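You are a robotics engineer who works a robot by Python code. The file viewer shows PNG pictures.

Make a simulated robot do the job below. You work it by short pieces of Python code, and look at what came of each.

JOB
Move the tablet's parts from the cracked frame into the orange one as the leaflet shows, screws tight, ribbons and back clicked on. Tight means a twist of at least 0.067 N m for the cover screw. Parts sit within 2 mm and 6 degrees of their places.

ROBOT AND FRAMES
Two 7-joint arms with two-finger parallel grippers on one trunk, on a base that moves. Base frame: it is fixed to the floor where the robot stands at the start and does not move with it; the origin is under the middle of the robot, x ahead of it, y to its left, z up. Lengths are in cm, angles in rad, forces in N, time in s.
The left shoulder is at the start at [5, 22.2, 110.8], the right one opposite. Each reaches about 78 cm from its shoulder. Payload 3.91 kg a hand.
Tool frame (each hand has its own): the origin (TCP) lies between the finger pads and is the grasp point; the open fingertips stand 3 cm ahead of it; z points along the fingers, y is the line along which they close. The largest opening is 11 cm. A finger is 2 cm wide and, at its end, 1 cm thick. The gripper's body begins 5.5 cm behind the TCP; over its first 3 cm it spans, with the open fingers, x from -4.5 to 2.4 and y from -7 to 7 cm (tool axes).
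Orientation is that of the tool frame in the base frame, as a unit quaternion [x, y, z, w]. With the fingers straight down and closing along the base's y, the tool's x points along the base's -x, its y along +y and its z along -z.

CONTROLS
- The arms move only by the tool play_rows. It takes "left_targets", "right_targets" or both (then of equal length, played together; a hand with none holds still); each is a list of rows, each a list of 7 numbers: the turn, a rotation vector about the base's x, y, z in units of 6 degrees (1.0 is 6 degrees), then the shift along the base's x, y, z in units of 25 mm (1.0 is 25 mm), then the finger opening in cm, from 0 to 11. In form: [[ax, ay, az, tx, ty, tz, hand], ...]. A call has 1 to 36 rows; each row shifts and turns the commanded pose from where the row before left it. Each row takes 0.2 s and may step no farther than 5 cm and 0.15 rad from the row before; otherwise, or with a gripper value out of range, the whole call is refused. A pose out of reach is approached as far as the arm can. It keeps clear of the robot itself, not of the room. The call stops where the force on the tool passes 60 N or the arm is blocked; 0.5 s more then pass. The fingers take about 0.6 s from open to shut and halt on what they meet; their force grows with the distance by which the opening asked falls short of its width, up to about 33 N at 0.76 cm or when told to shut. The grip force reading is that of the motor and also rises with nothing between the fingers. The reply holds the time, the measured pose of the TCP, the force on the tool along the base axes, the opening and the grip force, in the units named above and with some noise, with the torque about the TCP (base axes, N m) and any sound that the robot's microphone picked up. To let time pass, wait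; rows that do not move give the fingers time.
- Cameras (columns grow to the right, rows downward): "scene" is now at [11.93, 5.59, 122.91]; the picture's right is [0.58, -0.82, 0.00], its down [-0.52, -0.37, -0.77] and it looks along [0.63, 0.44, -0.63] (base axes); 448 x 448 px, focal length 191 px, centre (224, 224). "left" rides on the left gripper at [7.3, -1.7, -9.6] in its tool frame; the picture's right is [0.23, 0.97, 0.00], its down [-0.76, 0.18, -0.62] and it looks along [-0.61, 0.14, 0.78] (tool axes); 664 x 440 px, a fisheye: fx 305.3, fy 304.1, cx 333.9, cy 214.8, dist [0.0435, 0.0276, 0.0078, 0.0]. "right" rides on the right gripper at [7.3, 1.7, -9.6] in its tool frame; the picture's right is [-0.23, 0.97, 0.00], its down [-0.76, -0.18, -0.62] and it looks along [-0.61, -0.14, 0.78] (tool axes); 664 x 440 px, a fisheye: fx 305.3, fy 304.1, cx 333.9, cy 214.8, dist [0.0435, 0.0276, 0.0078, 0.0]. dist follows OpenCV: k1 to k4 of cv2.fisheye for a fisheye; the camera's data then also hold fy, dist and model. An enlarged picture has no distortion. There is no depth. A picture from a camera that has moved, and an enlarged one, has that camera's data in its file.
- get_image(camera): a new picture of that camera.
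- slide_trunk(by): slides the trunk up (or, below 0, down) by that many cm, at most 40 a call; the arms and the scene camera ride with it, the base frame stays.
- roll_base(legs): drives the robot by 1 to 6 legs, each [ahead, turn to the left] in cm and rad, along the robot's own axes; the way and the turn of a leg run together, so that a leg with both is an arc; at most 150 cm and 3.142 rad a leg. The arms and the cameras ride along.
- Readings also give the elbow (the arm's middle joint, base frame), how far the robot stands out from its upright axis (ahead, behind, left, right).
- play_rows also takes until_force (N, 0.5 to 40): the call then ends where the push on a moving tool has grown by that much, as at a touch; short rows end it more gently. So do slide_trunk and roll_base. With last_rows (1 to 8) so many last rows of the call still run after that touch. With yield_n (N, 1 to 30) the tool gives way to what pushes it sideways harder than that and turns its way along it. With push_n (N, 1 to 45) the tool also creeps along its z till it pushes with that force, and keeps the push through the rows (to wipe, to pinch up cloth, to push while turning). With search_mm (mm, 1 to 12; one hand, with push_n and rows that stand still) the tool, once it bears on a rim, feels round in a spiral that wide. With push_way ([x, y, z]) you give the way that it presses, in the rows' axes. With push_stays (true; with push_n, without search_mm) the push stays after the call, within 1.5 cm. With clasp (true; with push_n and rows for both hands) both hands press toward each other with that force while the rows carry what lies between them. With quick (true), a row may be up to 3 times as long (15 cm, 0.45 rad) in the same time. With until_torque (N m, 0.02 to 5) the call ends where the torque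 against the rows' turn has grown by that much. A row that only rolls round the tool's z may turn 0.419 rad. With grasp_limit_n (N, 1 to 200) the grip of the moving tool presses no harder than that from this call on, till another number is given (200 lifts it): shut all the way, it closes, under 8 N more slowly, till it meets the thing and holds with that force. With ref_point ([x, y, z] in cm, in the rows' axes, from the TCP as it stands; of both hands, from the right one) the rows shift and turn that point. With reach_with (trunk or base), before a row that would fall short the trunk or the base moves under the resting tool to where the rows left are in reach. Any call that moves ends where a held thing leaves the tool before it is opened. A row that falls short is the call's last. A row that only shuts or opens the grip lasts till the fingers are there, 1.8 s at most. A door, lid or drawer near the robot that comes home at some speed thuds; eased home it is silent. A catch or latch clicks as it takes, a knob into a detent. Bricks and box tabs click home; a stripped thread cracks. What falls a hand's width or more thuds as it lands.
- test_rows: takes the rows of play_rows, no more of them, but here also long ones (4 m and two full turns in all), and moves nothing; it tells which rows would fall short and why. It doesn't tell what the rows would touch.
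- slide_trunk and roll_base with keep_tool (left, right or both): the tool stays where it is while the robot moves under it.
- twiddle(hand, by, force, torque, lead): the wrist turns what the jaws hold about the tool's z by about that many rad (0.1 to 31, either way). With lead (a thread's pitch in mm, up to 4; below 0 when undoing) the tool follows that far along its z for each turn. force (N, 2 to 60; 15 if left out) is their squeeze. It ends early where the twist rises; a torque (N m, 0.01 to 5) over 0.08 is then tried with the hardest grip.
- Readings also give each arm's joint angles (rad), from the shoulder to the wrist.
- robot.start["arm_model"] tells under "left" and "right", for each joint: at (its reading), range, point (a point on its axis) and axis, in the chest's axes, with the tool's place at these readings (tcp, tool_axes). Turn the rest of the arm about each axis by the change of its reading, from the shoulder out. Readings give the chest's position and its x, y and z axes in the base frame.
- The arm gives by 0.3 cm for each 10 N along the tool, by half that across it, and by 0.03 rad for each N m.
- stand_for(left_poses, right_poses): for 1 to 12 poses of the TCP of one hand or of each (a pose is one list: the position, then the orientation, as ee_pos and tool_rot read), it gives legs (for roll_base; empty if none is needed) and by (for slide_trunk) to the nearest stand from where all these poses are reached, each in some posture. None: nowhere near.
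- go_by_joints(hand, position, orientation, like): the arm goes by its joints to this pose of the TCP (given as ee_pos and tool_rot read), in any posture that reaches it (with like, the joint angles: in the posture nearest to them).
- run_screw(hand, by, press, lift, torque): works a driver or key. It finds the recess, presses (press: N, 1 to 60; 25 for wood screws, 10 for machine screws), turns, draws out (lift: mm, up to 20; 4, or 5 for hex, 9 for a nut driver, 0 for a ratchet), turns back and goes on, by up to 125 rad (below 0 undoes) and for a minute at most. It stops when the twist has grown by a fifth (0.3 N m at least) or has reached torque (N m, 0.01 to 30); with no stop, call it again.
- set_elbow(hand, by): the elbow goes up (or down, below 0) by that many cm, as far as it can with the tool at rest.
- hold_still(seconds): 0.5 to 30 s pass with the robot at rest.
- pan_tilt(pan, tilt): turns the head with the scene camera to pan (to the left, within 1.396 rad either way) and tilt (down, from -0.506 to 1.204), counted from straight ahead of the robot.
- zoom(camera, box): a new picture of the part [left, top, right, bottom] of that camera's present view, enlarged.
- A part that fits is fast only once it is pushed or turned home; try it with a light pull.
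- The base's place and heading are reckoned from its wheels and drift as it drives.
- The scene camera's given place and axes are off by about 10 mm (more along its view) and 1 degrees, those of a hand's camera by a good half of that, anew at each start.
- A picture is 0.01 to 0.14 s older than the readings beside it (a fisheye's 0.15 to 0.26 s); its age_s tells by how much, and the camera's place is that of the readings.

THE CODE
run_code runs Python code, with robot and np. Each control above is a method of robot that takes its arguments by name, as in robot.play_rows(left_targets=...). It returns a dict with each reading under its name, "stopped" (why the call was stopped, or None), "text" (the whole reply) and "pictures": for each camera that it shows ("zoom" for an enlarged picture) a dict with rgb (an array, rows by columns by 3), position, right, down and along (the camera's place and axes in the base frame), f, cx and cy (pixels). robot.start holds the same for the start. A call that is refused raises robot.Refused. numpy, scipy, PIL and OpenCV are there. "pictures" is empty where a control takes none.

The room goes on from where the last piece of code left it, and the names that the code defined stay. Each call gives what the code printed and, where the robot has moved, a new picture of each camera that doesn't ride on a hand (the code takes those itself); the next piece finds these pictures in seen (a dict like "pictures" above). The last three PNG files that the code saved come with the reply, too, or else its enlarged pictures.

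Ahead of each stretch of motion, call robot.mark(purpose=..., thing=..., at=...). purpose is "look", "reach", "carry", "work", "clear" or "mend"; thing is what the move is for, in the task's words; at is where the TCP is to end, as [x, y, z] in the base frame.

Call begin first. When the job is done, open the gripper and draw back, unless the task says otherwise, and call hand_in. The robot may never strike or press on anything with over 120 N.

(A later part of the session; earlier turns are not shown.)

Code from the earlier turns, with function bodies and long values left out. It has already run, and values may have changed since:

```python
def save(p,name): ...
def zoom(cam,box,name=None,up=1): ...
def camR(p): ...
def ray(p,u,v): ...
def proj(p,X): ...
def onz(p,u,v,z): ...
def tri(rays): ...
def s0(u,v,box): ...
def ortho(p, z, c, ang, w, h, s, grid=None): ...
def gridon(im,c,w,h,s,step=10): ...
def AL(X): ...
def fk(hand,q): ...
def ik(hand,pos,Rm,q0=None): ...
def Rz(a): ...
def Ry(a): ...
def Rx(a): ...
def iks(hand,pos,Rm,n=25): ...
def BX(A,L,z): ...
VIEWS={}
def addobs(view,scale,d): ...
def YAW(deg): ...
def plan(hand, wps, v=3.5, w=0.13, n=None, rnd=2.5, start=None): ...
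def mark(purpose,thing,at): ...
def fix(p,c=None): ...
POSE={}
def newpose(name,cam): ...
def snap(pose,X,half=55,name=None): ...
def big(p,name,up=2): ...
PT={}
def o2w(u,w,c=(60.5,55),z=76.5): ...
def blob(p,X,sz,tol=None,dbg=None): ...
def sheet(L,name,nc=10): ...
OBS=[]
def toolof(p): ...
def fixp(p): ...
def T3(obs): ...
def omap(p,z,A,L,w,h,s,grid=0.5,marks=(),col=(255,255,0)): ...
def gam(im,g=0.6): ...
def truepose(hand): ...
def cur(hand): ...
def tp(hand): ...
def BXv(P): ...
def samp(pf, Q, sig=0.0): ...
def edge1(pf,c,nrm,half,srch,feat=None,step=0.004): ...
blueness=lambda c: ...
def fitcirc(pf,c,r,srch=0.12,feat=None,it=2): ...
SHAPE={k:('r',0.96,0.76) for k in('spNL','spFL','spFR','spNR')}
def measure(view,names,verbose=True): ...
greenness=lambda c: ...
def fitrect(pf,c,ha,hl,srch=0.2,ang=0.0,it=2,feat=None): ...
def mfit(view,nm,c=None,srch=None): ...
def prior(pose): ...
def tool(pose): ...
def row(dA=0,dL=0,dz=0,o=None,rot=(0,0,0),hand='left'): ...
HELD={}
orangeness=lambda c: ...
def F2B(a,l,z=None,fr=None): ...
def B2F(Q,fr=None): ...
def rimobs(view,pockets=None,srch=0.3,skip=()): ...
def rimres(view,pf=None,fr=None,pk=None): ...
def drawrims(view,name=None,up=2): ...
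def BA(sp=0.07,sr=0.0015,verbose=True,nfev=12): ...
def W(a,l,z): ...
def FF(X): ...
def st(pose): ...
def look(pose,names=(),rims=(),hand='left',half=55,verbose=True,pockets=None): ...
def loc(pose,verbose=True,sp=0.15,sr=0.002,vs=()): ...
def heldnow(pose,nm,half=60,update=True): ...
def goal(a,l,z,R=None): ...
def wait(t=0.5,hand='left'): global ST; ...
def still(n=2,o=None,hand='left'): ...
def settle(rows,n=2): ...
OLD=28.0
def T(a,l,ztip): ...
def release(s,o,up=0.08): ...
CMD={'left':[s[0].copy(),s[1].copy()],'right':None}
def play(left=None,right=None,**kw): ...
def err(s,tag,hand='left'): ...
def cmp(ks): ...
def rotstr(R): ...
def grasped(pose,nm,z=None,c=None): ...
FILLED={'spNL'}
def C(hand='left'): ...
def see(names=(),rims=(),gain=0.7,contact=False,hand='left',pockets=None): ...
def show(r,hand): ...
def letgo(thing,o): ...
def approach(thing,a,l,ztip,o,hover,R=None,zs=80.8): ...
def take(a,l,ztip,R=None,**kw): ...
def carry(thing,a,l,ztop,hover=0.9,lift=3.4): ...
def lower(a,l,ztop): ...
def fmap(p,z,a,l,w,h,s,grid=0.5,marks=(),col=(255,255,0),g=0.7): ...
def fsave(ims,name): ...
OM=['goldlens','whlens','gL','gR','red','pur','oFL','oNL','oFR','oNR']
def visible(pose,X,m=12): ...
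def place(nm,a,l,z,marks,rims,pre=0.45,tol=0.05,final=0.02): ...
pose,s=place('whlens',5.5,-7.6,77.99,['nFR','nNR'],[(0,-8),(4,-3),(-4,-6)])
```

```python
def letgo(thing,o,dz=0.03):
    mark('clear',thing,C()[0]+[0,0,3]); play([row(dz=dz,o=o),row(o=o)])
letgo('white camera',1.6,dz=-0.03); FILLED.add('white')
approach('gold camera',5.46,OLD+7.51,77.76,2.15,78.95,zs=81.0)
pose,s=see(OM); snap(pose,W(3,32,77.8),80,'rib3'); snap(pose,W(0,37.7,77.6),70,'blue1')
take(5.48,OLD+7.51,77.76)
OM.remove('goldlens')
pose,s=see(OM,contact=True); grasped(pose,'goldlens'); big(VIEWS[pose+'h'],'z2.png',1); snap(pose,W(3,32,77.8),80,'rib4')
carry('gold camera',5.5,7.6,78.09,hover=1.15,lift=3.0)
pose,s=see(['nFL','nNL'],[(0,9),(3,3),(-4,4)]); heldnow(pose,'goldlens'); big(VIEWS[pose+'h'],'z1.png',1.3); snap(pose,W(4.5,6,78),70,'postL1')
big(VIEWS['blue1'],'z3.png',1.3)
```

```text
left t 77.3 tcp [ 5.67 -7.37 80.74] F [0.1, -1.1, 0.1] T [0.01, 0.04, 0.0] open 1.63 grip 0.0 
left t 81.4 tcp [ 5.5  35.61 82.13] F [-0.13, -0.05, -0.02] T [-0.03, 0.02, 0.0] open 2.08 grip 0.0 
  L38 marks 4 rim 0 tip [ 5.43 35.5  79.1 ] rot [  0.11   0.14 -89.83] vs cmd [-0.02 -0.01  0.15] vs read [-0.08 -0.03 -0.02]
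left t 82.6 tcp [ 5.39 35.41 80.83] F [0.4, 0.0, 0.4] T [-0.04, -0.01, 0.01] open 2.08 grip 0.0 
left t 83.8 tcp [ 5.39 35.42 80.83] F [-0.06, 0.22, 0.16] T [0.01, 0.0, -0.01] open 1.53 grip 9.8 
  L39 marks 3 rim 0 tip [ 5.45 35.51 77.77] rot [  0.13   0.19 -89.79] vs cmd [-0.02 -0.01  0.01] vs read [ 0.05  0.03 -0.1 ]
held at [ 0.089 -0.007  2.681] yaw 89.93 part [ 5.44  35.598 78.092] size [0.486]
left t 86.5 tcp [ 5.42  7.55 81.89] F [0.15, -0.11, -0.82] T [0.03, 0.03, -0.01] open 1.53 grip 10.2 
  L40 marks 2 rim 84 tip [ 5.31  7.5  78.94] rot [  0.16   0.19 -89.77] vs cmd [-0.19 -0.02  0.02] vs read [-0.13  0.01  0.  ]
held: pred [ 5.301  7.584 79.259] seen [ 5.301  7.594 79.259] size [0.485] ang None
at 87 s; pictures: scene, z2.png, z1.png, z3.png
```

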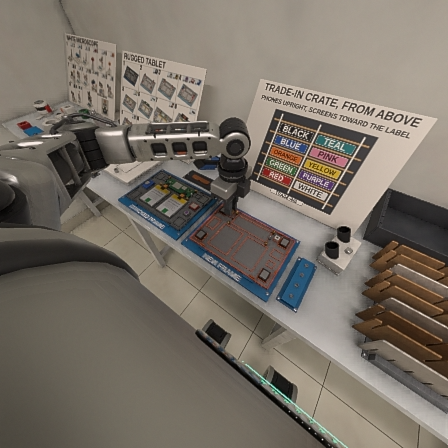

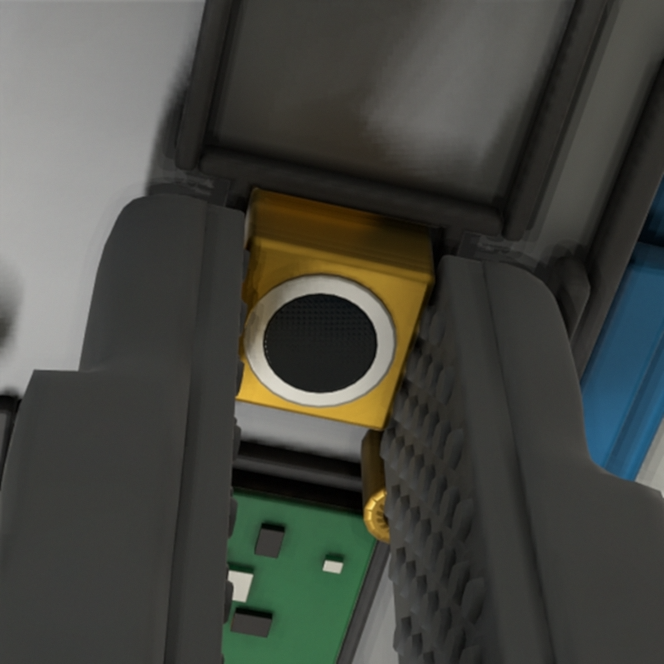

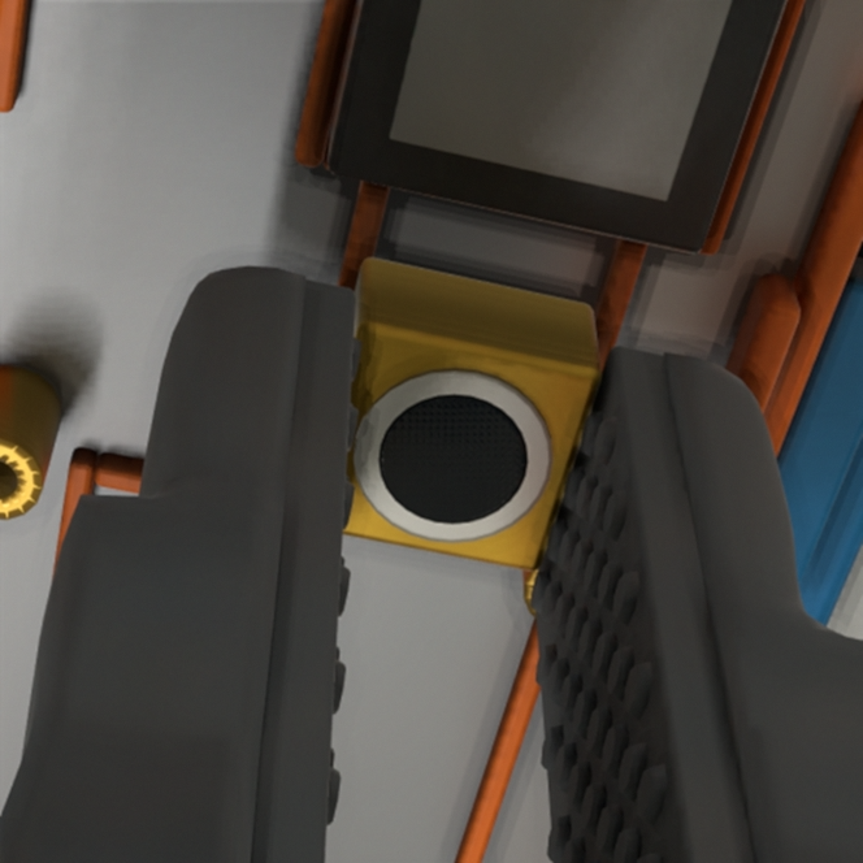

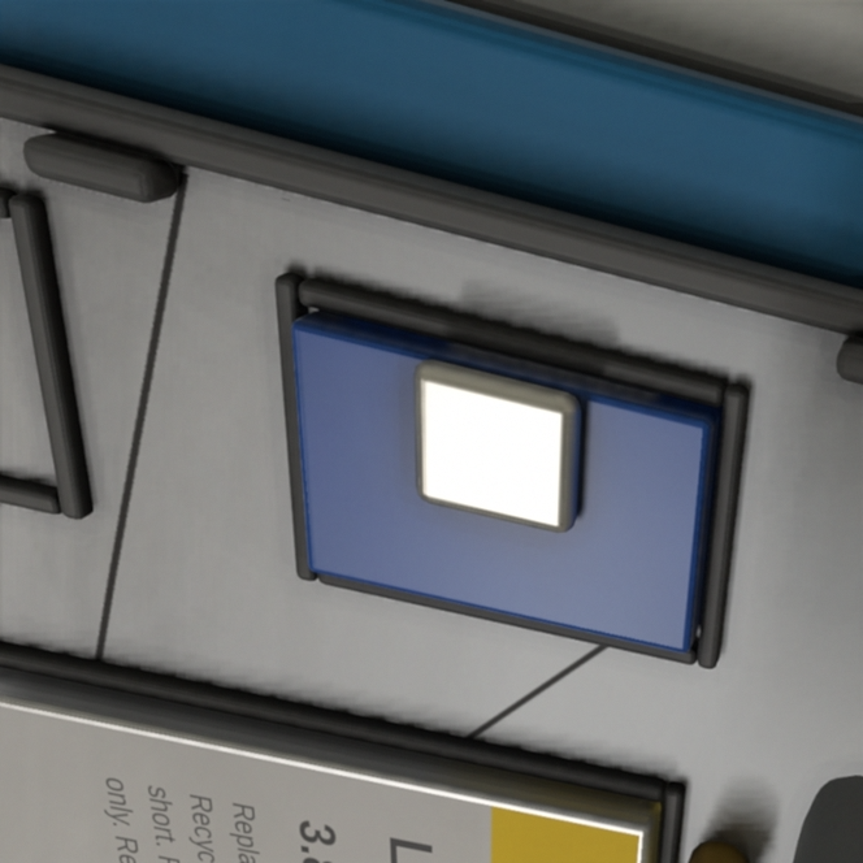

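```python
pose,s=place('goldlens',5.5,7.6,78.09,['nFL','nNL'],[(0,9),(3,3),(-4,4)])
fsave([fmap(v,77.5,0,37.7,4,5.5,110) for v in('blue1','L3w','L1a')],'z2.png')
for v in('blue1','L3w','L1a'): print(v,FF(fixp(VIEWS[v])['position']))
```

```text
left t 87.6 tcp [ 5.56  7.53 81.1 ] F [0.17, 0.08, 0.32] T [-0.02, 0.03, 0.02] open 1.53 grip 9.9 
  L41 marks 2 rim 80 tip [ 5.51  7.55 78.12] rot [  0.1    0.24 -89.84] vs cmd [ 0.02  0.04 -0.1 ] vs read [ 0.02 -0.06 -0.02]
held: pred [ 5.509  7.644 78.442] seen [ 5.51   7.644 78.442] size [0.485] ang None
left t 88.5 tcp [ 5.62  7.42 80.93] F [-0.63, -0.21, 1.36] T [0.05, 0.05, 0.0] open 1.53 grip 9.9 
  L42 marks 2 rim 81 tip [ 5.61  7.44 77.93] rot [  0.13   0.12 -89.83] vs cmd [ 0.11 -0.07  0.14] vs read [ 0.05 -0.08  0.02]
held: pred [ 5.603  7.534 78.254] seen [ 5.606  7.528 78.254] size [0.485] ang None
OFFSET [ 0.106 -0.072  0.164]
blue1 [ 3.628 42.554 91.211]
L3w [-7.31  44.73  93.485]
L1a [-11.104  27.466 120.089]
at 89 s; pictures: scene, z1.png, z2.png
```

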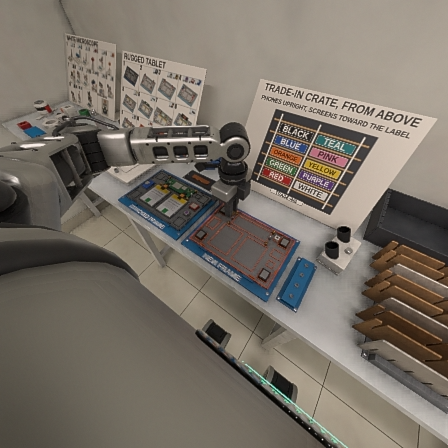

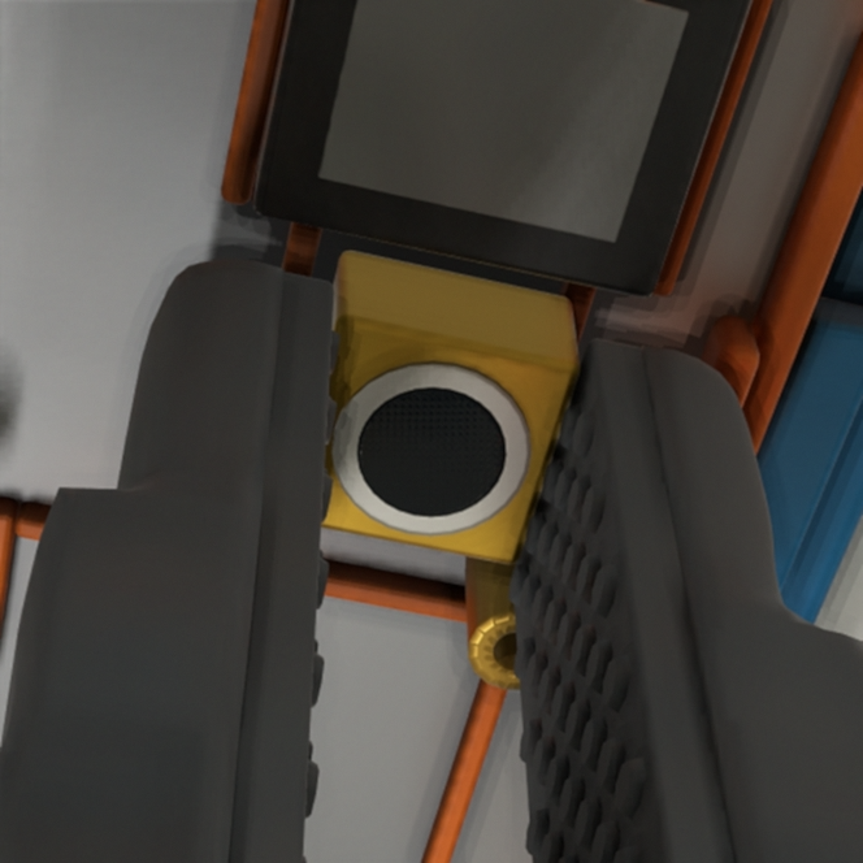

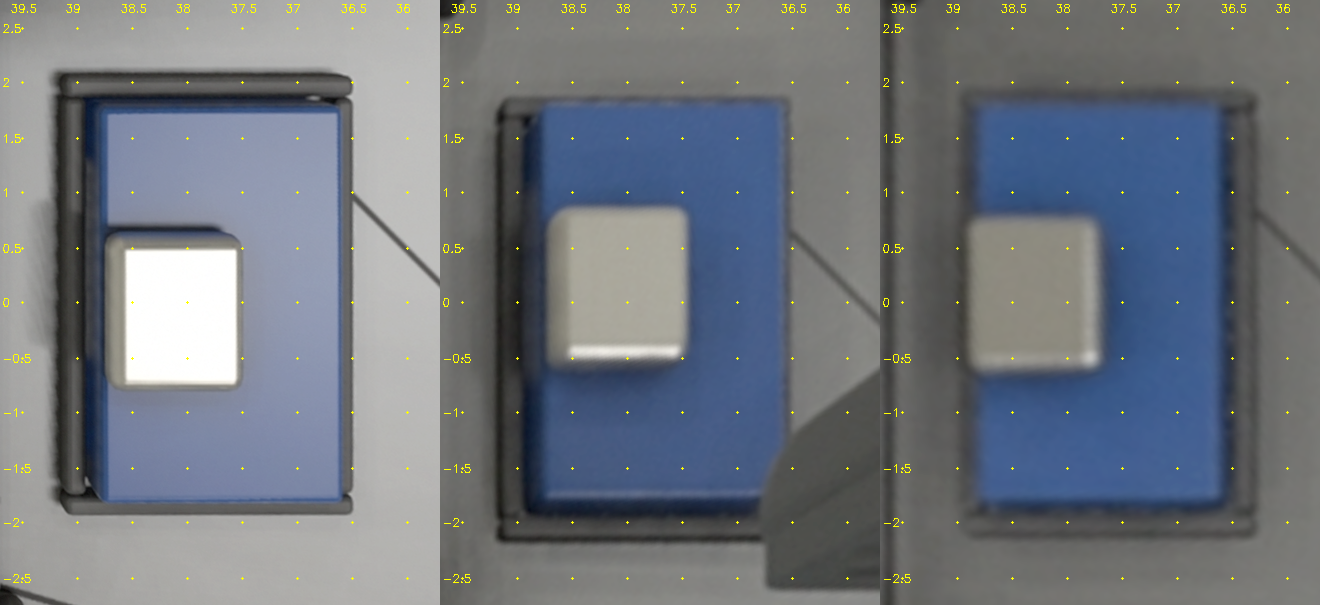

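```python
mark('mend','gold camera',goal(5.5,7.6,78.09)[0])
play(settle([row(-0.10,0.07,0.10),row(0,0,-0.14)]))
pose,s=see(['nFL','nNL'],[(0,9),(3,3),(-4,4)],contact=True); q=heldnow(pose,'goldlens'); big(VIEWS[pose+'h'],'z1.png',1.3)
```

```text
left t 89.4 tcp [ 5.61  7.41 80.92] F [-1.05, 0.11, 1.6] T [0.01, 0.0, 0.03] open 1.53 grip 10.2 
  L43 marks 2 rim 81 tip [ 5.58  7.43 77.91] rot [ -0.26  -0.15 -89.81] vs cmd [ 0.17 -0.12  0.15] vs read [-0.02 -0.   -0.06]
held: pred [ 5.577  7.529 78.224] seen [ 5.574  7.533 78.224] size [0.486] ang None
at 89 s; pictures: scene, z1.png
```

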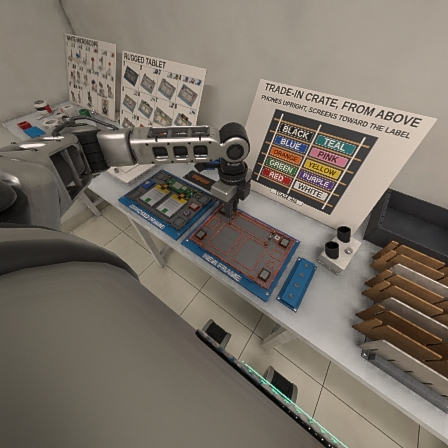

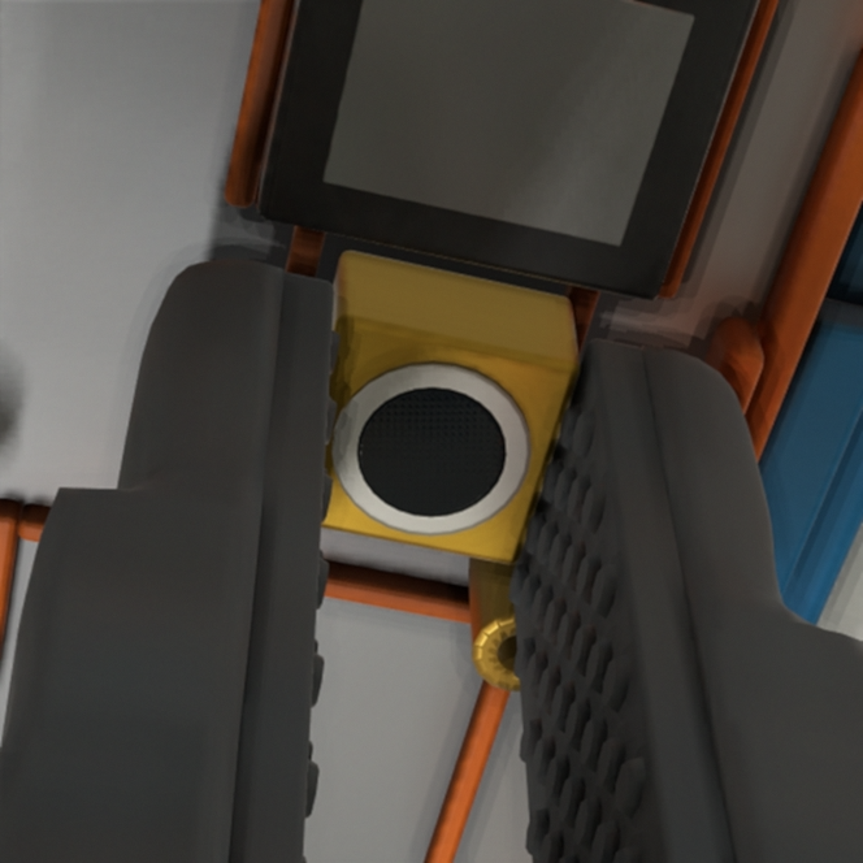

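```python
play(settle([row(0.04,-0.02,0.33)]))
pose,s=see(['nFL','nNL'],[(0,9),(3,3),(-4,4)],gain=0.9); q=heldnow(pose,'goldlens')
```

```text
left t 90.1 tcp [ 5.52  7.47 81.2 ] F [0.02, 0.16, 0.17] T [-0.02, -0.02, -0.02] open 1.53 grip 10.1 
  L44 marks 2 rim 84 tip [ 5.57  7.42 78.18] rot [ -0.29  -0.11 -89.82] vs cmd [ 0.12 -0.11  0.1 ] vs read [ 0.01 -0.01 -0.06]
held: pred [ 5.562  7.522 78.499] seen [ 5.562  7.524 78.499] size [0.486] ang None
at 90 s; pictures: scene, 436_zoom.png, 437_zoom.png, 438_zoom.png
```

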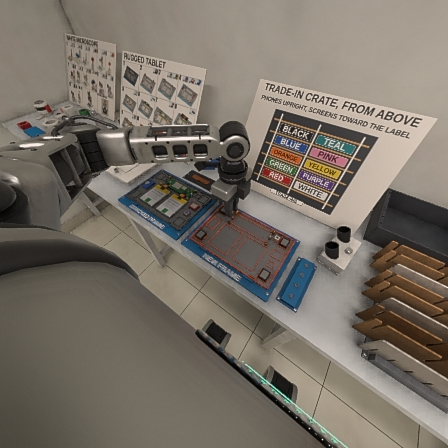

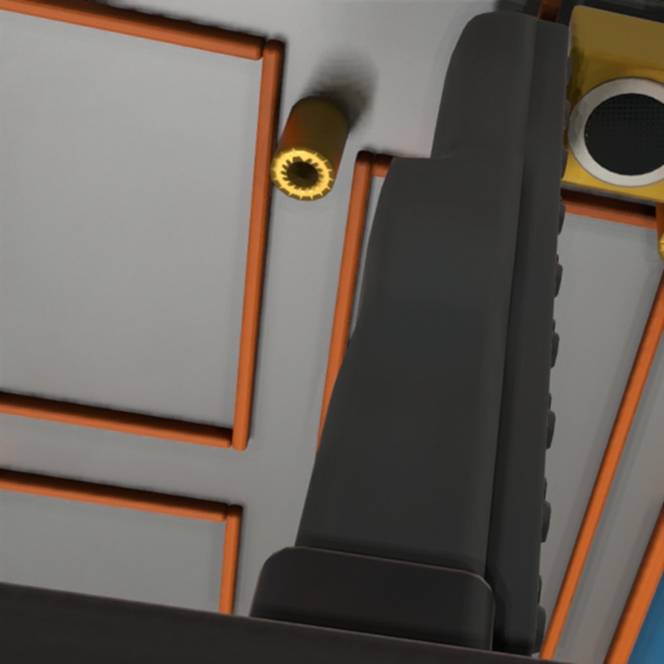

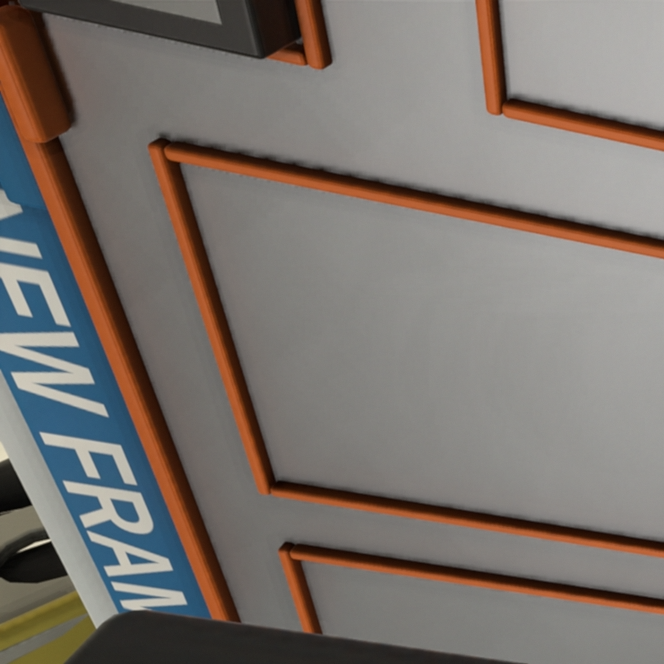

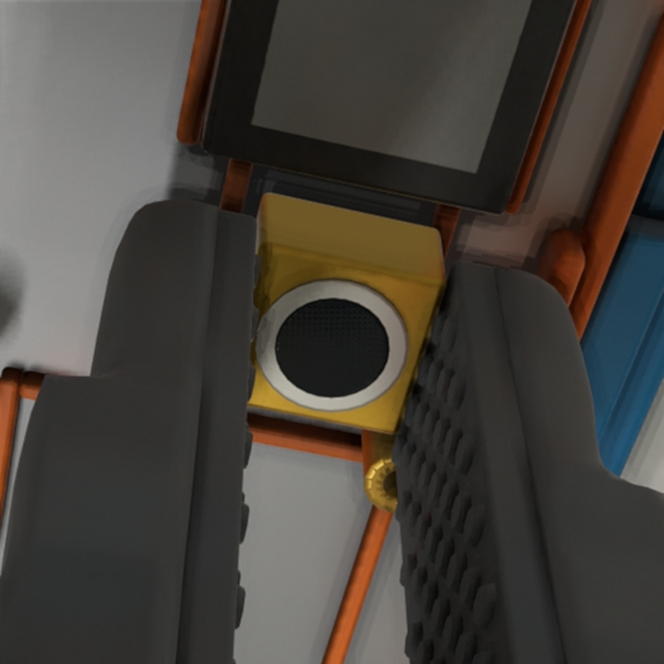

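```python
mk,rm=['nFL','nNL'],[(0,9),(3,3),(-4,4)]
play(settle([row(-0.07,0.08,-0.12)]))
pose,s=see(mk,rm,gain=0.9); q=heldnow(pose,'goldlens')
if max(abs(q[0]-5.5),abs(q[1]-7.6))<0.055:
    play(settle([row((5.5-q[0])*0.5,(7.6-q[1])*0.5,78.09-q[2])]))
    pose,s=see(mk,rm,contact=True); q=heldnow(pose,'goldlens')
big(VIEWS[pose+'h'],'z1.png',1.3)
```

```text
left t 90.8 tcp [ 5.57  7.58 81.17] F [-0.06, -0.23, 0.34] T [0.04, 0.05, 0.02] open 1.53 grip 10.0 
  L45 marks 2 rim 81 tip [ 5.46  7.6  78.1 ] rot [ -0.26  -0.11 -89.82] vs cmd [-0.03  0.08  0.05] vs read [-0.01 -0.05 -0.08]
held: pred [ 5.452  7.694 78.415] seen [ 5.45   7.694 78.415] size [0.486] ang None
at 91 s; pictures: scene, z1.png
```

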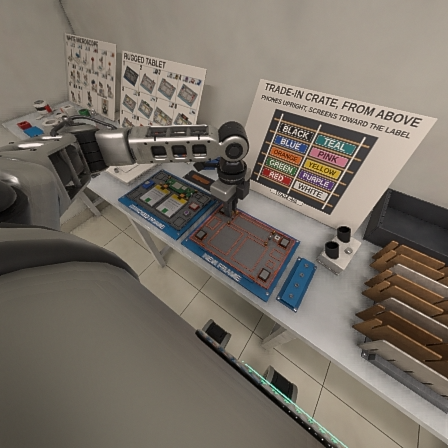

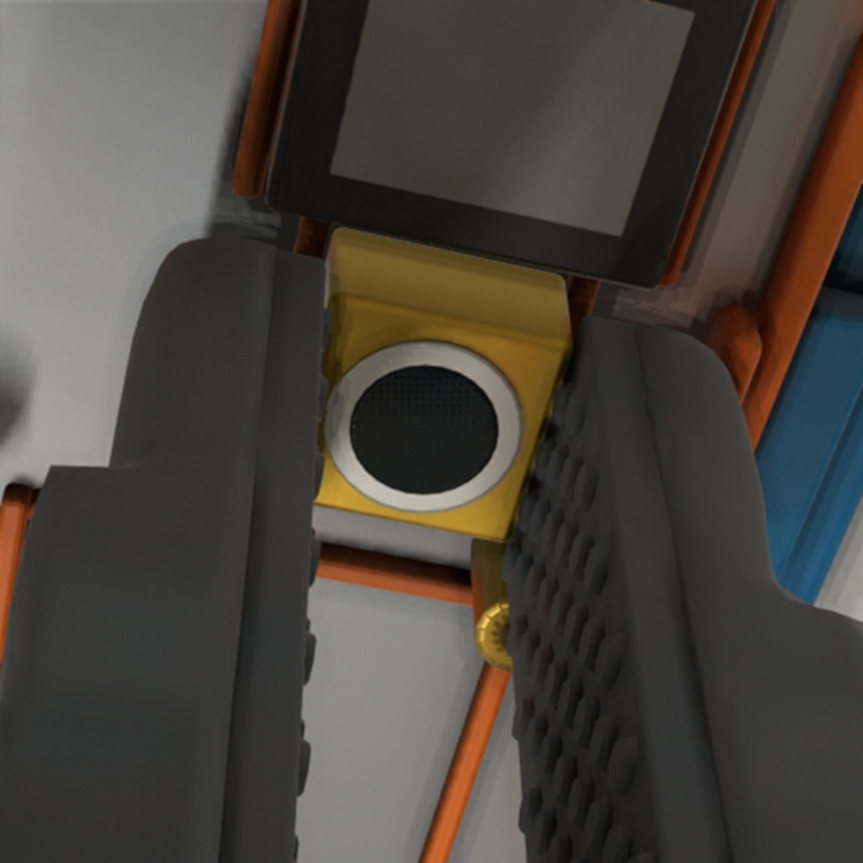

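```python
play(settle([row(0.025,-0.055,-0.13),row(0,0,-0.19)]))
pose,s=see(mk,rm,contact=True); q=heldnow(pose,'goldlens'); big(VIEWS[pose+'h'],'z1.png',1.3)
```

```text
left t 91.7 tcp [ 5.46  7.54 80.91] F [-0.13, 0.04, -0.54] T [0.04, -0.05, 0.03] open 1.53 grip 9.7 
  L46 marks 2 rim 80 tip [ 5.5   7.54 77.85] rot [ -0.28  -0.1  -89.84] vs cmd [0.01 0.01 0.08] vs read [-0.06  0.01 -0.1 ]
held: pred [ 5.489  7.644 78.167] seen [ 5.494  7.64  78.167] size [0.487] ang None
at 92 s; pictures: scene, z1.png
```

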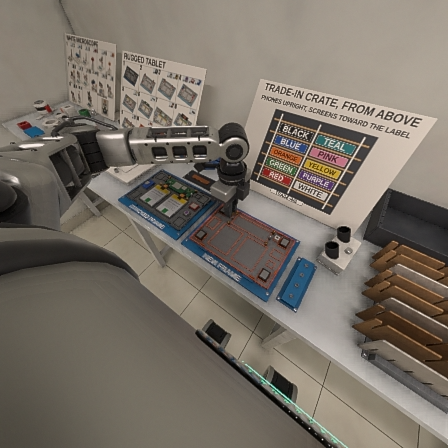

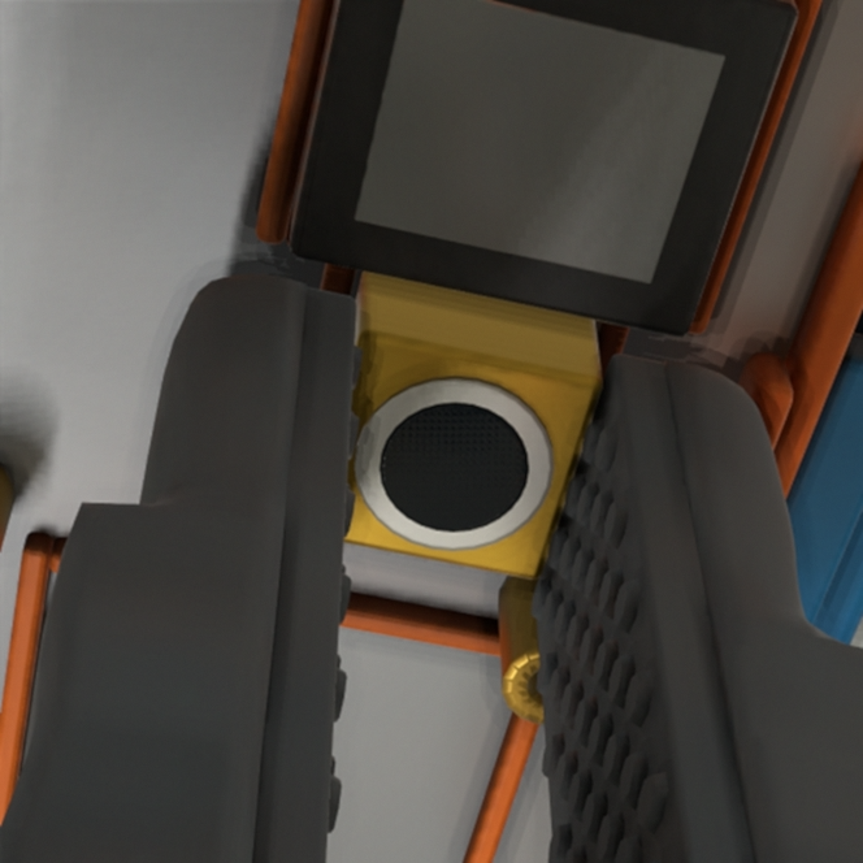

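```python
letgo('gold camera',2.0,dz=-0.05); FILLED.add('gold')
_see=see
def see(names=(),rims=(),gain=0.6,**kw): return _see(names,rims,gain=gain,**kw)
approach('blue board',0,OLD+9.7,77.42,4.25,78.5,zs=80.6)
PT['bluec']=W(0,38.12,77.87); SHAPE['bluec']=('r',0.68,0.6); PT['blue']=W(0,37.7,77.57); SHAPE['blue']=('r',1.79,1.09)
pose,s=see(OM)
take(0,OLD+9.7,77.42)
pose,s=see(OM,contact=True); snap(pose,PT['blue'],75,pose+'h'); big(VIEWS[pose+'h'],'z1.png',1.3); fsave([fmap(pose+'h',77.57,0,37.7,4,5.5,130,marks=[(0,37.7,1.8,1.1)])],'z2.png')
```

```text
left t 92.5 tcp [ 5.63  7.71 80.71] F [0.5, -0.6, -0.3] T [0.02, 0.03, -0.04] open 2.04 grip 0.0 
left t 95.4 tcp [ 0.02 37.52 81.37] F [0.12, 0.24, -0.65] T [0.01, 0.03, 0.02] open 4.26 grip 0.0 
  L47 marks 2 rim 0 tip [ 0.03 37.52 78.41] rot [  0.05  -0.03 -90.  ] vs cmd [ 0.03 -0.18 -0.09] vs read [-0.03  0.01  0.02]
left t 96.3 tcp [ 0.17 37.67 80.39] F [-0.4, 0.4, -0.9] T [-0.02, 0.02, 0.02] open 4.26 grip 0.0 
left t 97.6 tcp [ 0.   37.7  80.44] F [-1.01, 0.09, 0.3] T [-0.04, 0.03, 0.03] open 3.53 grip 9.2 
  L48 marks 2 rim 0 tip [ 0.03 37.73 77.42] rot [  0.24   0.22 -89.88] vs cmd [0.05 0.02 0.  ] vs read [ 0.04  0.03 -0.03]
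at 98 s; pictures: scene, z1.png, z2.png
```

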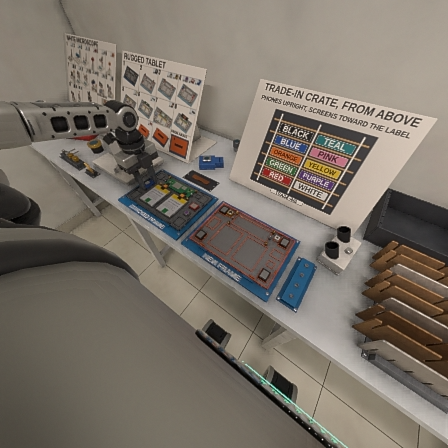

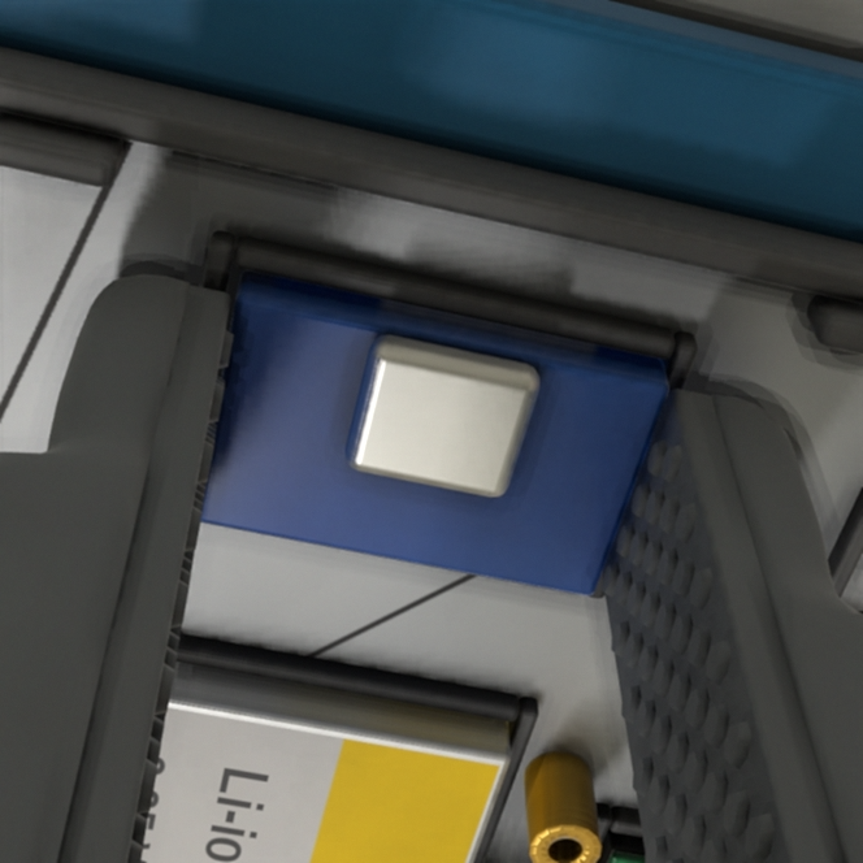

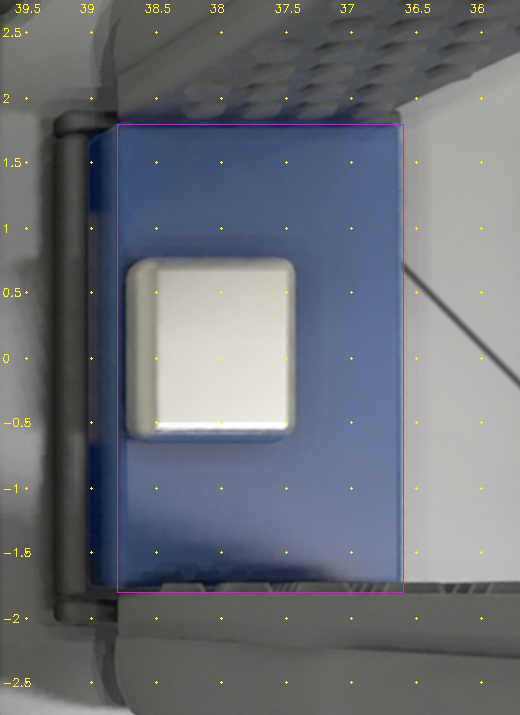

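```python
def sethold(pose,a,l,z):
    p,R=tool(pose); HELD.clear(); HELD['p']=R.T@(W(a,l,z)-p); HELD['yaw']=90.05; print('held',HELD['p'].round(3))
def predpart(pose):
    p,R=tool(pose); return FF(p+R@HELD['p'])
def blueedge(pose):
    q=predpart(pose); snap(pose,W(*q),75,pose+'h'); pf=fixp(VIEWS[pose+'h'])
    e=[edge1(pf,F2B(q[0]+da,q[1]-1.1,q[2]),np.array([0,-1.,0]),0.3,0.2,blueness) for da in(-1,0,1)]
    print('part',q.round(3),'right edge off by',np.round([x if x is not None else 9 for x in e],3)); return q
sethold(pose,0.02,37.71,77.57); blueedge(pose)
carry('blue board',0,9.7,77.57,hover=0.8,lift=3.0)
mk,rm=['nFL','nNL'],[(-1,5),(4,4),(-4,4),(0,10)]
pose,s=see(mk,rm); q=blueedge(pose)
lower(0,9.7,77.57+0.3)
pose,s=see(mk,rm); q=blueedge(pose); big(VIEWS[pose+'h'],'z1.png',1.3)
```

```text
held [-0.021 -0.015  2.852]
part [ 0.02 37.71 77.57] right edge off by [-0.013 -0.017 -0.021]
left t 100.3 tcp [ 0.25  9.86 81.31] F [0.13, -0.3, -0.29] T [-0.03, 0.02, 0.02] open 3.53 grip 9.9 
  L49 marks 2 rim 56 tip [ 0.24  9.79 78.29] rot [  0.06   0.14 -89.83] vs cmd [0.23 0.07 0.06] vs read [ 0.02 -0.13  0.04]
left t 100.9 tcp [ 0.27  9.86 81.34] F [0.04, -0.28, -0.16] T [0.05, 0.02, -0.03] open 3.53 grip 10.1 
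  L50 marks 2 rim 55 tip [ 0.21  9.83 78.24] rot [ -0.09  -0.01 -89.9 ] vs cmd [0.2  0.12 0.02] vs read [-0.04 -0.07 -0.05]
part [ 0.196  9.813 78.388] right edge off by [-0.009 -0.01  -0.012]
left t 101.8 tcp [ 0.12  9.66 80.74] F [0.14, 0.14, -0.44] T [0.01, 0.01, -0.04] open 3.53 grip 9.9 
  L51 marks 2 rim 49 tip [ 0.05  9.71 77.69] rot [ -0.08  -0.03 -89.88] vs cmd [ 0.03 -0.01 -0.03] vs read [-0.04  0.01 -0.03]
part [ 0.033  9.69  77.841] right edge off by [-0.015 -0.015 -0.017]
at 102 s; pictures: scene, z1.png
```

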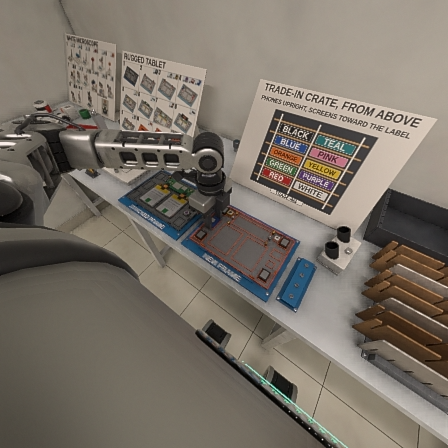

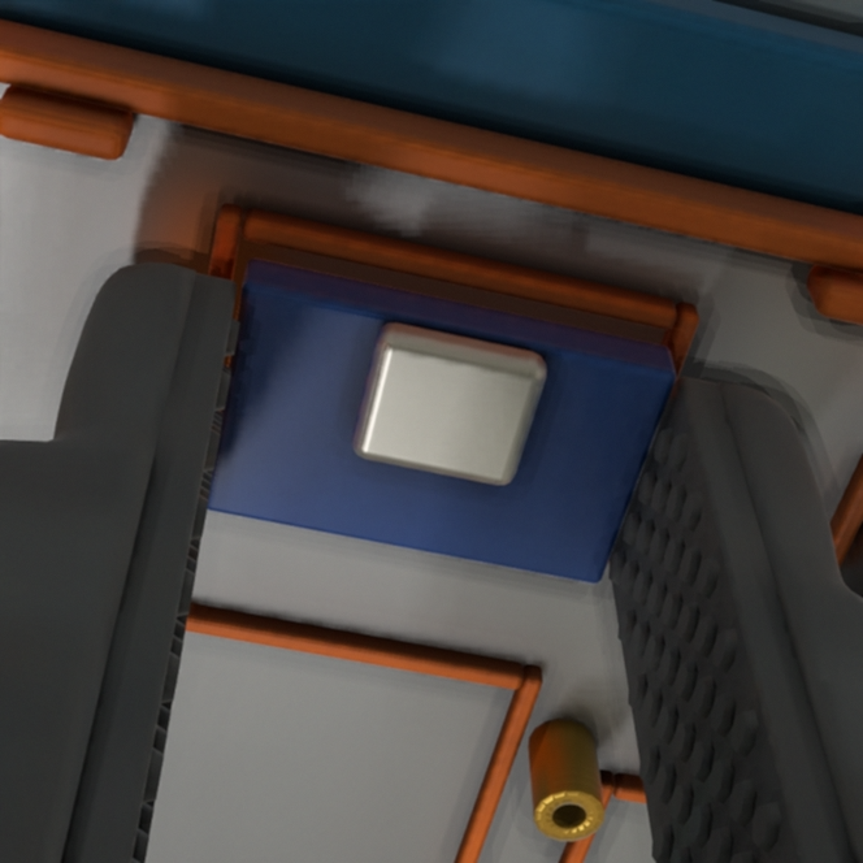

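```python
lower(0,9.7,77.58)
pose,s=see(mk,rm,contact=True); q=blueedge(pose); big(VIEWS[pose+'h'],'z1.png',1)
if abs(q[0])<0.075 and abs(q[1]-9.7)<0.075 and q[2]<77.57+0.09:
    letgo('blue board',4.1,dz=0.02); FILLED.add('blue')
    approach('vibration motor',-2.03,OLD-9.7,77.48,2.0,78.6,zs=80.6)
    pose,s=see(OM); snap(pose,W(3,24,77.8),80,'rib5')
    take(-2.02,OLD-9.7,77.48); OM.remove('pur')
    pose,s=see(OM,contact=True); grasped(pose,'pur'); big(VIEWS[pose+'h'],'z2.png',1)
    carry('vibration motor',-2,-9.7,77.82,hover=1.0,lift=3.0)
    mk,rm=['nFR','nNR'],[(0,-8),(4,-3),(-4,-5)]
    pose,s=see(mk,rm); heldnow(pose,'pur')
    lower(-2,-9.7,77.82+0.3)
    pose,s=see(mk,rm); q=heldnow(pose,'pur'); big(VIEWS[pose+'h'],'z3.png',1)
```

```text
left t 102.5 tcp [ 0.06  9.6  80.38] F [-0.89, -0.3, 2.15] T [-0.05, 0.07, 0.0] open 3.53 grip 9.8 
  L52 marks 2 rim 47 tip [ 0.02  9.71 77.41] rot [ -0.08  -0.01 -89.88] vs cmd [ 0.   -0.01 -0.03] vs read [-0.01  0.04 -0.04]
part [ 0.004  9.685 77.554] right edge off by [-0.014 -0.013 -0.015]
left t 103.3 tcp [-0.02  9.73 80.34] F [-1.1, 0.2, -0.5] T [-0.04, -0.01, -0.01] open 4.16 grip 0.2 
left t 105.0 tcp [-2.2  18.39 81.53] F [0.1, -0.1, -0.14] T [0.0, 0.02, -0.01] open 1.99 grip 0.0 
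  L53 marks 4 rim 0 tip [-2.08 18.52 78.46] rot [  0.04   0.07 -89.97] vs cmd [-0.04  0.22 -0.14] vs read [ 0.1   0.05 -0.03]
left t 105.6 tcp [-2.21 18.39 81.54] F [0.14, 0.21, 0.08] T [-0.03, 0.0, 0.04] open 1.99 grip 0.1 
  L54 marks 4 rim 0 tip [-2.11 18.48 78.39] rot [  0.06   0.11 -89.93] vs cmd [-0.07  0.17 -0.21] vs read [ 0.09  0.01 -0.1 ]
left t 106.6 tcp [-1.99 18.26 80.63] F [0.6, -0.8, 0.2] T [0.02, 0.03, -0.01] open 1.99 grip 0.1 
left t 108.0 tcp [-1.94 18.3  80.66] F [0.85, -0.06, 0.18] T [0.02, -0.07, -0.01] open 1.31 grip 9.5 
  L55 marks 4 rim 0 tip [-2.08 18.31 77.61] rot [  0.17  -0.14 -90.03] vs cmd [-0.07  0.    0.13] vs read [-0.08 -0.06 -0.1 ]
held at [-0.014  0.005  2.787] yaw 90.17 part [-2.076 18.298 77.824] size [0.502]
left t 110.7 tcp [-2.06 -9.54 81.64] F [0.14, 0.15, -0.24] T [-0.02, 0.0, 0.01] open 1.31 grip 10.5 
  L56 marks 2 rim 61 tip [-2.1  -9.53 78.73] rot [  0.13   0.02 -89.91] vs cmd [-0.09  0.15  0.13] vs read [-0.03 -0.01  0.02]
held: pred [-2.092 -9.546 78.947] seen [-2.091 -9.551 78.947] size [0.502] ang None
left t 111.8 tcp [-2.06 -9.75 80.97] F [0.44, -0.04, -0.32] T [0.0, 0.01, 0.01] open 1.31 grip 10.3 
  L57 marks 2 rim 56 tip [-2.14 -9.77 78.01] rot [  0.07   0.03 -89.99] vs cmd [-0.13 -0.1   0.1 ] vs read [-0.07 -0.08 -0.01]
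held: pred [-2.129 -9.792 78.224] seen [-2.131 -9.79  78.224] size [0.502] ang None
at 112 s; pictures: scene, z1.png, z2.png, z3.png
```

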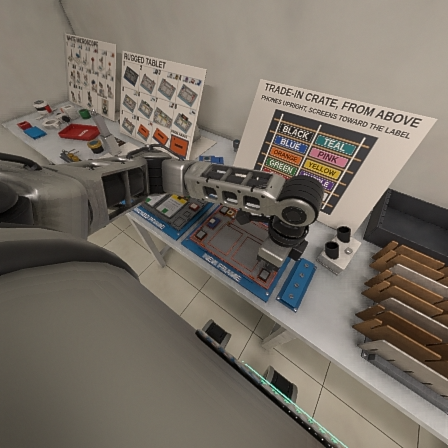

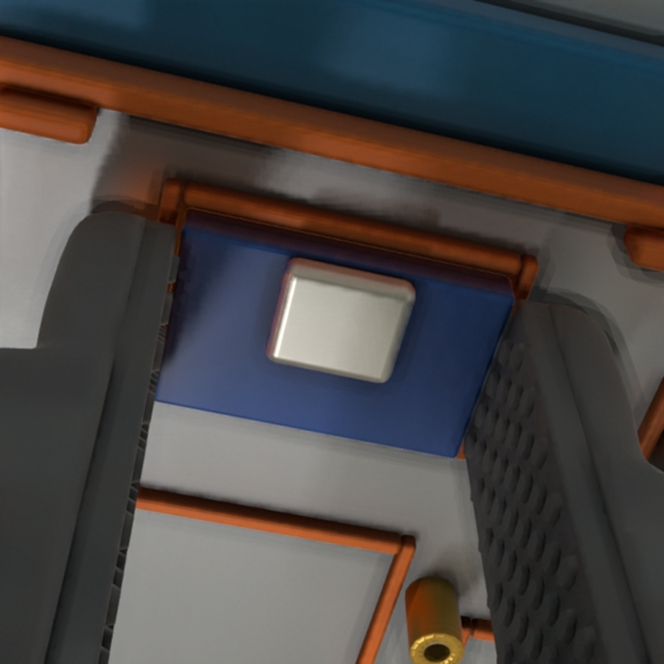

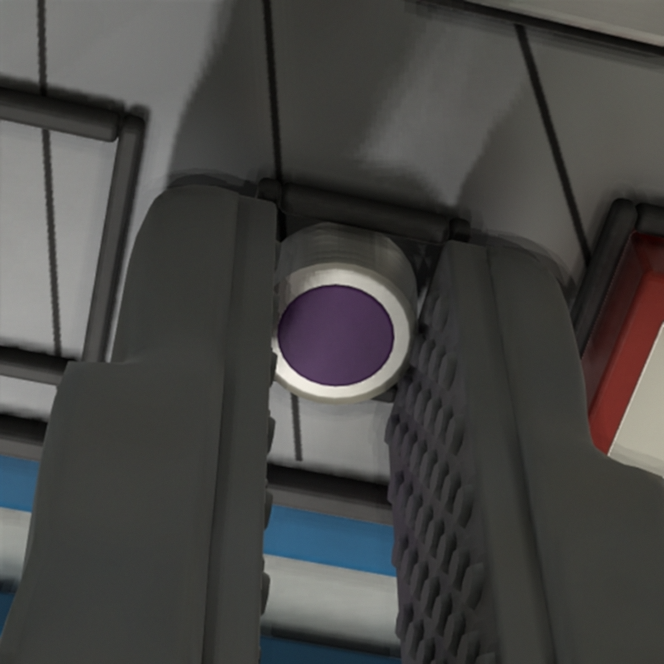

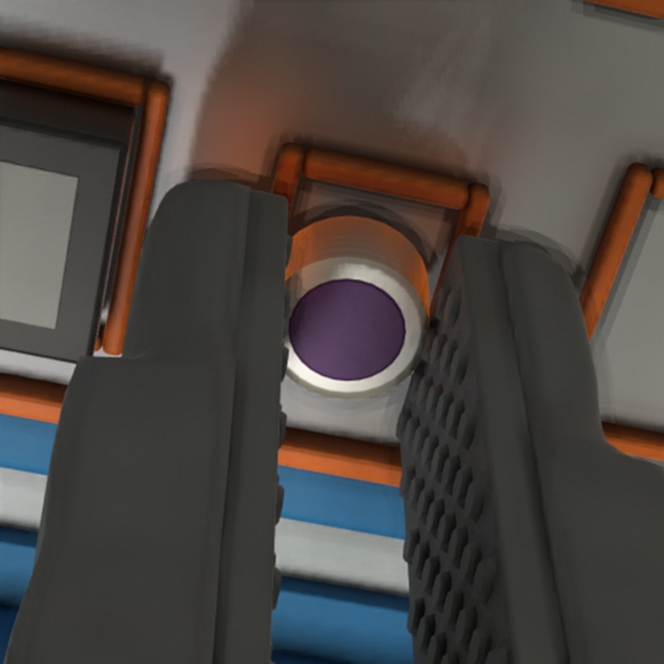

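```python
def seat(meas,a,l,z,mk,rm,q,tol=0.055):
    n=0
    while max(abs(q[0]-a),abs(q[1]-l))>tol and n<2:
        c=C(); g,R=goal(a,l,z+0.24); play(settle(plan('left',[(g,R,None)],v=0.6,start=c)))
        pose,s=see(mk,rm); q=meas(pose); n+=1
    lower(a,l,z+0.0)
    pose,s=see(mk,rm,contact=True); q=meas(pose); big(VIEWS[pose+'h'],'z1.png',1)
    ok=max(abs(q[0]-a),abs(q[1]-l))<0.08 and q[2]<z+0.1
    print('OFFSET',(q-[a,l,z]).round(3),'ok' if ok else 'NOT OK'); return pose,s,ok
pose,s,ok=seat(lambda p:heldnow(p,'pur'),-2,-9.7,77.82,mk,rm,q)
if ok:
    letgo('vibration motor',1.8,dz=0.0); FILLED.add('pur')
    approach('red module',1.3,OLD-9.7,77.48,2.7,78.6,zs=80.6)
    pose,s=see(OM)
    take(1.3,OLD-9.7,77.48); OM.remove('red')
    pose,s=see(OM,contact=True); grasped(pose,'red'); big(VIEWS[pose+'h'],'z2.png',1); snap(pose,W(3,24,77.8),80,'rib6')
    carry('red module',1.3,-9.7,77.84,hover=1.0,lift=3.0)
    mk,rm=['nFR','nNR'],[(0,-8),(4,-3),(-4,-5)]
    pose,s=see(mk,rm); heldnow(pose,'red')
    lower(1.3,-9.7,77.84+0.28)
    pose,s=see(mk,rm); q=heldnow(pose,'red'); big(VIEWS[pose+'h'],'z3.png',1)
```

```text
left t 112.5 tcp [-2.19 -9.59 80.88] F [0.51, -0.09, -0.16] T [0.0, 0.0, 0.03] open 1.31 grip 9.5 
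  L58 marks 2 rim 54 tip [-2.06 -9.7  77.91] rot [  0.05  -0.03 -89.97] vs cmd [-0.05 -0.02  0.06] vs read [ 0.05 -0.1   0.01]
held: pred [-2.052 -9.721 78.124] seen [-2.051 -9.72  78.124] size [0.502] ang None
left t 113.2 tcp [-1.99 -9.77 80.59] F [-0.05, 0.3, 0.44] T [0.0, -0.02, 0.04] open 1.31 grip 9.7 
  L59 marks 2 rim 50 tip [-2.06 -9.71 77.58] rot [  0.    -0.01 -89.96] vs cmd [-0.05 -0.03 -0.02] vs read [ 0.   -0.01 -0.  ]
held: pred [-2.052 -9.726 77.797] seen [-2.054 -9.724 77.797] size [0.502] ang None
OFFSET [-0.054 -0.024 -0.023] ok
left t 114.0 tcp [-1.99 -9.77 80.59] F [-0.19, -0.27, 0.24] T [0.01, 0.01, 0.01] open 1.8 grip 0.0 
left t 117.0 tcp [ 1.43 18.33 81.65] F [0.13, 0.26, -0.17] T [-0.01, -0.02, 0.01] open 2.7 grip 0.0 
  L60 marks 3 rim 0 tip [ 1.49 18.36 78.62] rot [ -0.    -0.08 -89.98] vs cmd [0.19 0.06 0.02] vs read [-0.04  0.08 -0.05]
left t 118.1 tcp [ 1.29 18.14 80.49] F [-0.4, -0.4, -0.4] T [0.04, 0.02, 0.03] open 2.7 grip 0.2 
left t 119.5 tcp [ 1.29 18.13 80.49] F [-0.16, -0.25, 0.08] T [0.0, 0.0, 0.0] open 1.93 grip 10.1 
  L61 marks 2 rim 0 tip [ 1.3  18.22 77.41] rot [  0.03  -0.11 -89.94] vs cmd [-0.   -0.08 -0.07] vs read [ 0.02  0.05 -0.11]
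held at [ 0.065 -0.006  2.574] yaw 89.94 part [ 1.294 18.283 77.838] size [0.69  0.888]
left t 122.2 tcp [ 1.41 -9.69 81.29] F [0.28, -0.31, -0.01] T [0.01, 0.03, 0.0] open 1.93 grip 10.0 
  L62 marks 2 rim 42 tip [ 1.48 -9.82 78.31] rot [  0.    -0.09 -89.97] vs cmd [ 0.17 -0.06 -0.11] vs read [-0.02 -0.1  -0.06]
held: pred [ 1.477 -9.757 78.732] seen [ 1.476 -9.752 78.732] size [0.693 0.892] ang -0.25
left t 123.3 tcp [ 1.47 -9.79 80.57] F [-0.66, 0.3, -0.05] T [0.03, -0.01, -0.01] open 1.93 grip 9.3 
  L63 marks 2 rim 39 tip [ 1.3  -9.81 77.52] rot [ -0.02  -0.1  -89.99] vs cmd [-0.02 -0.04 -0.17] vs read [-0.1  -0.06 -0.13]
held: pred [ 1.287 -9.742 77.947] seen [ 1.292 -9.747 77.947] size [0.694 0.892] ang -0.25
at 123 s; pictures: scene, z1.png, z2.png, z3.png
```

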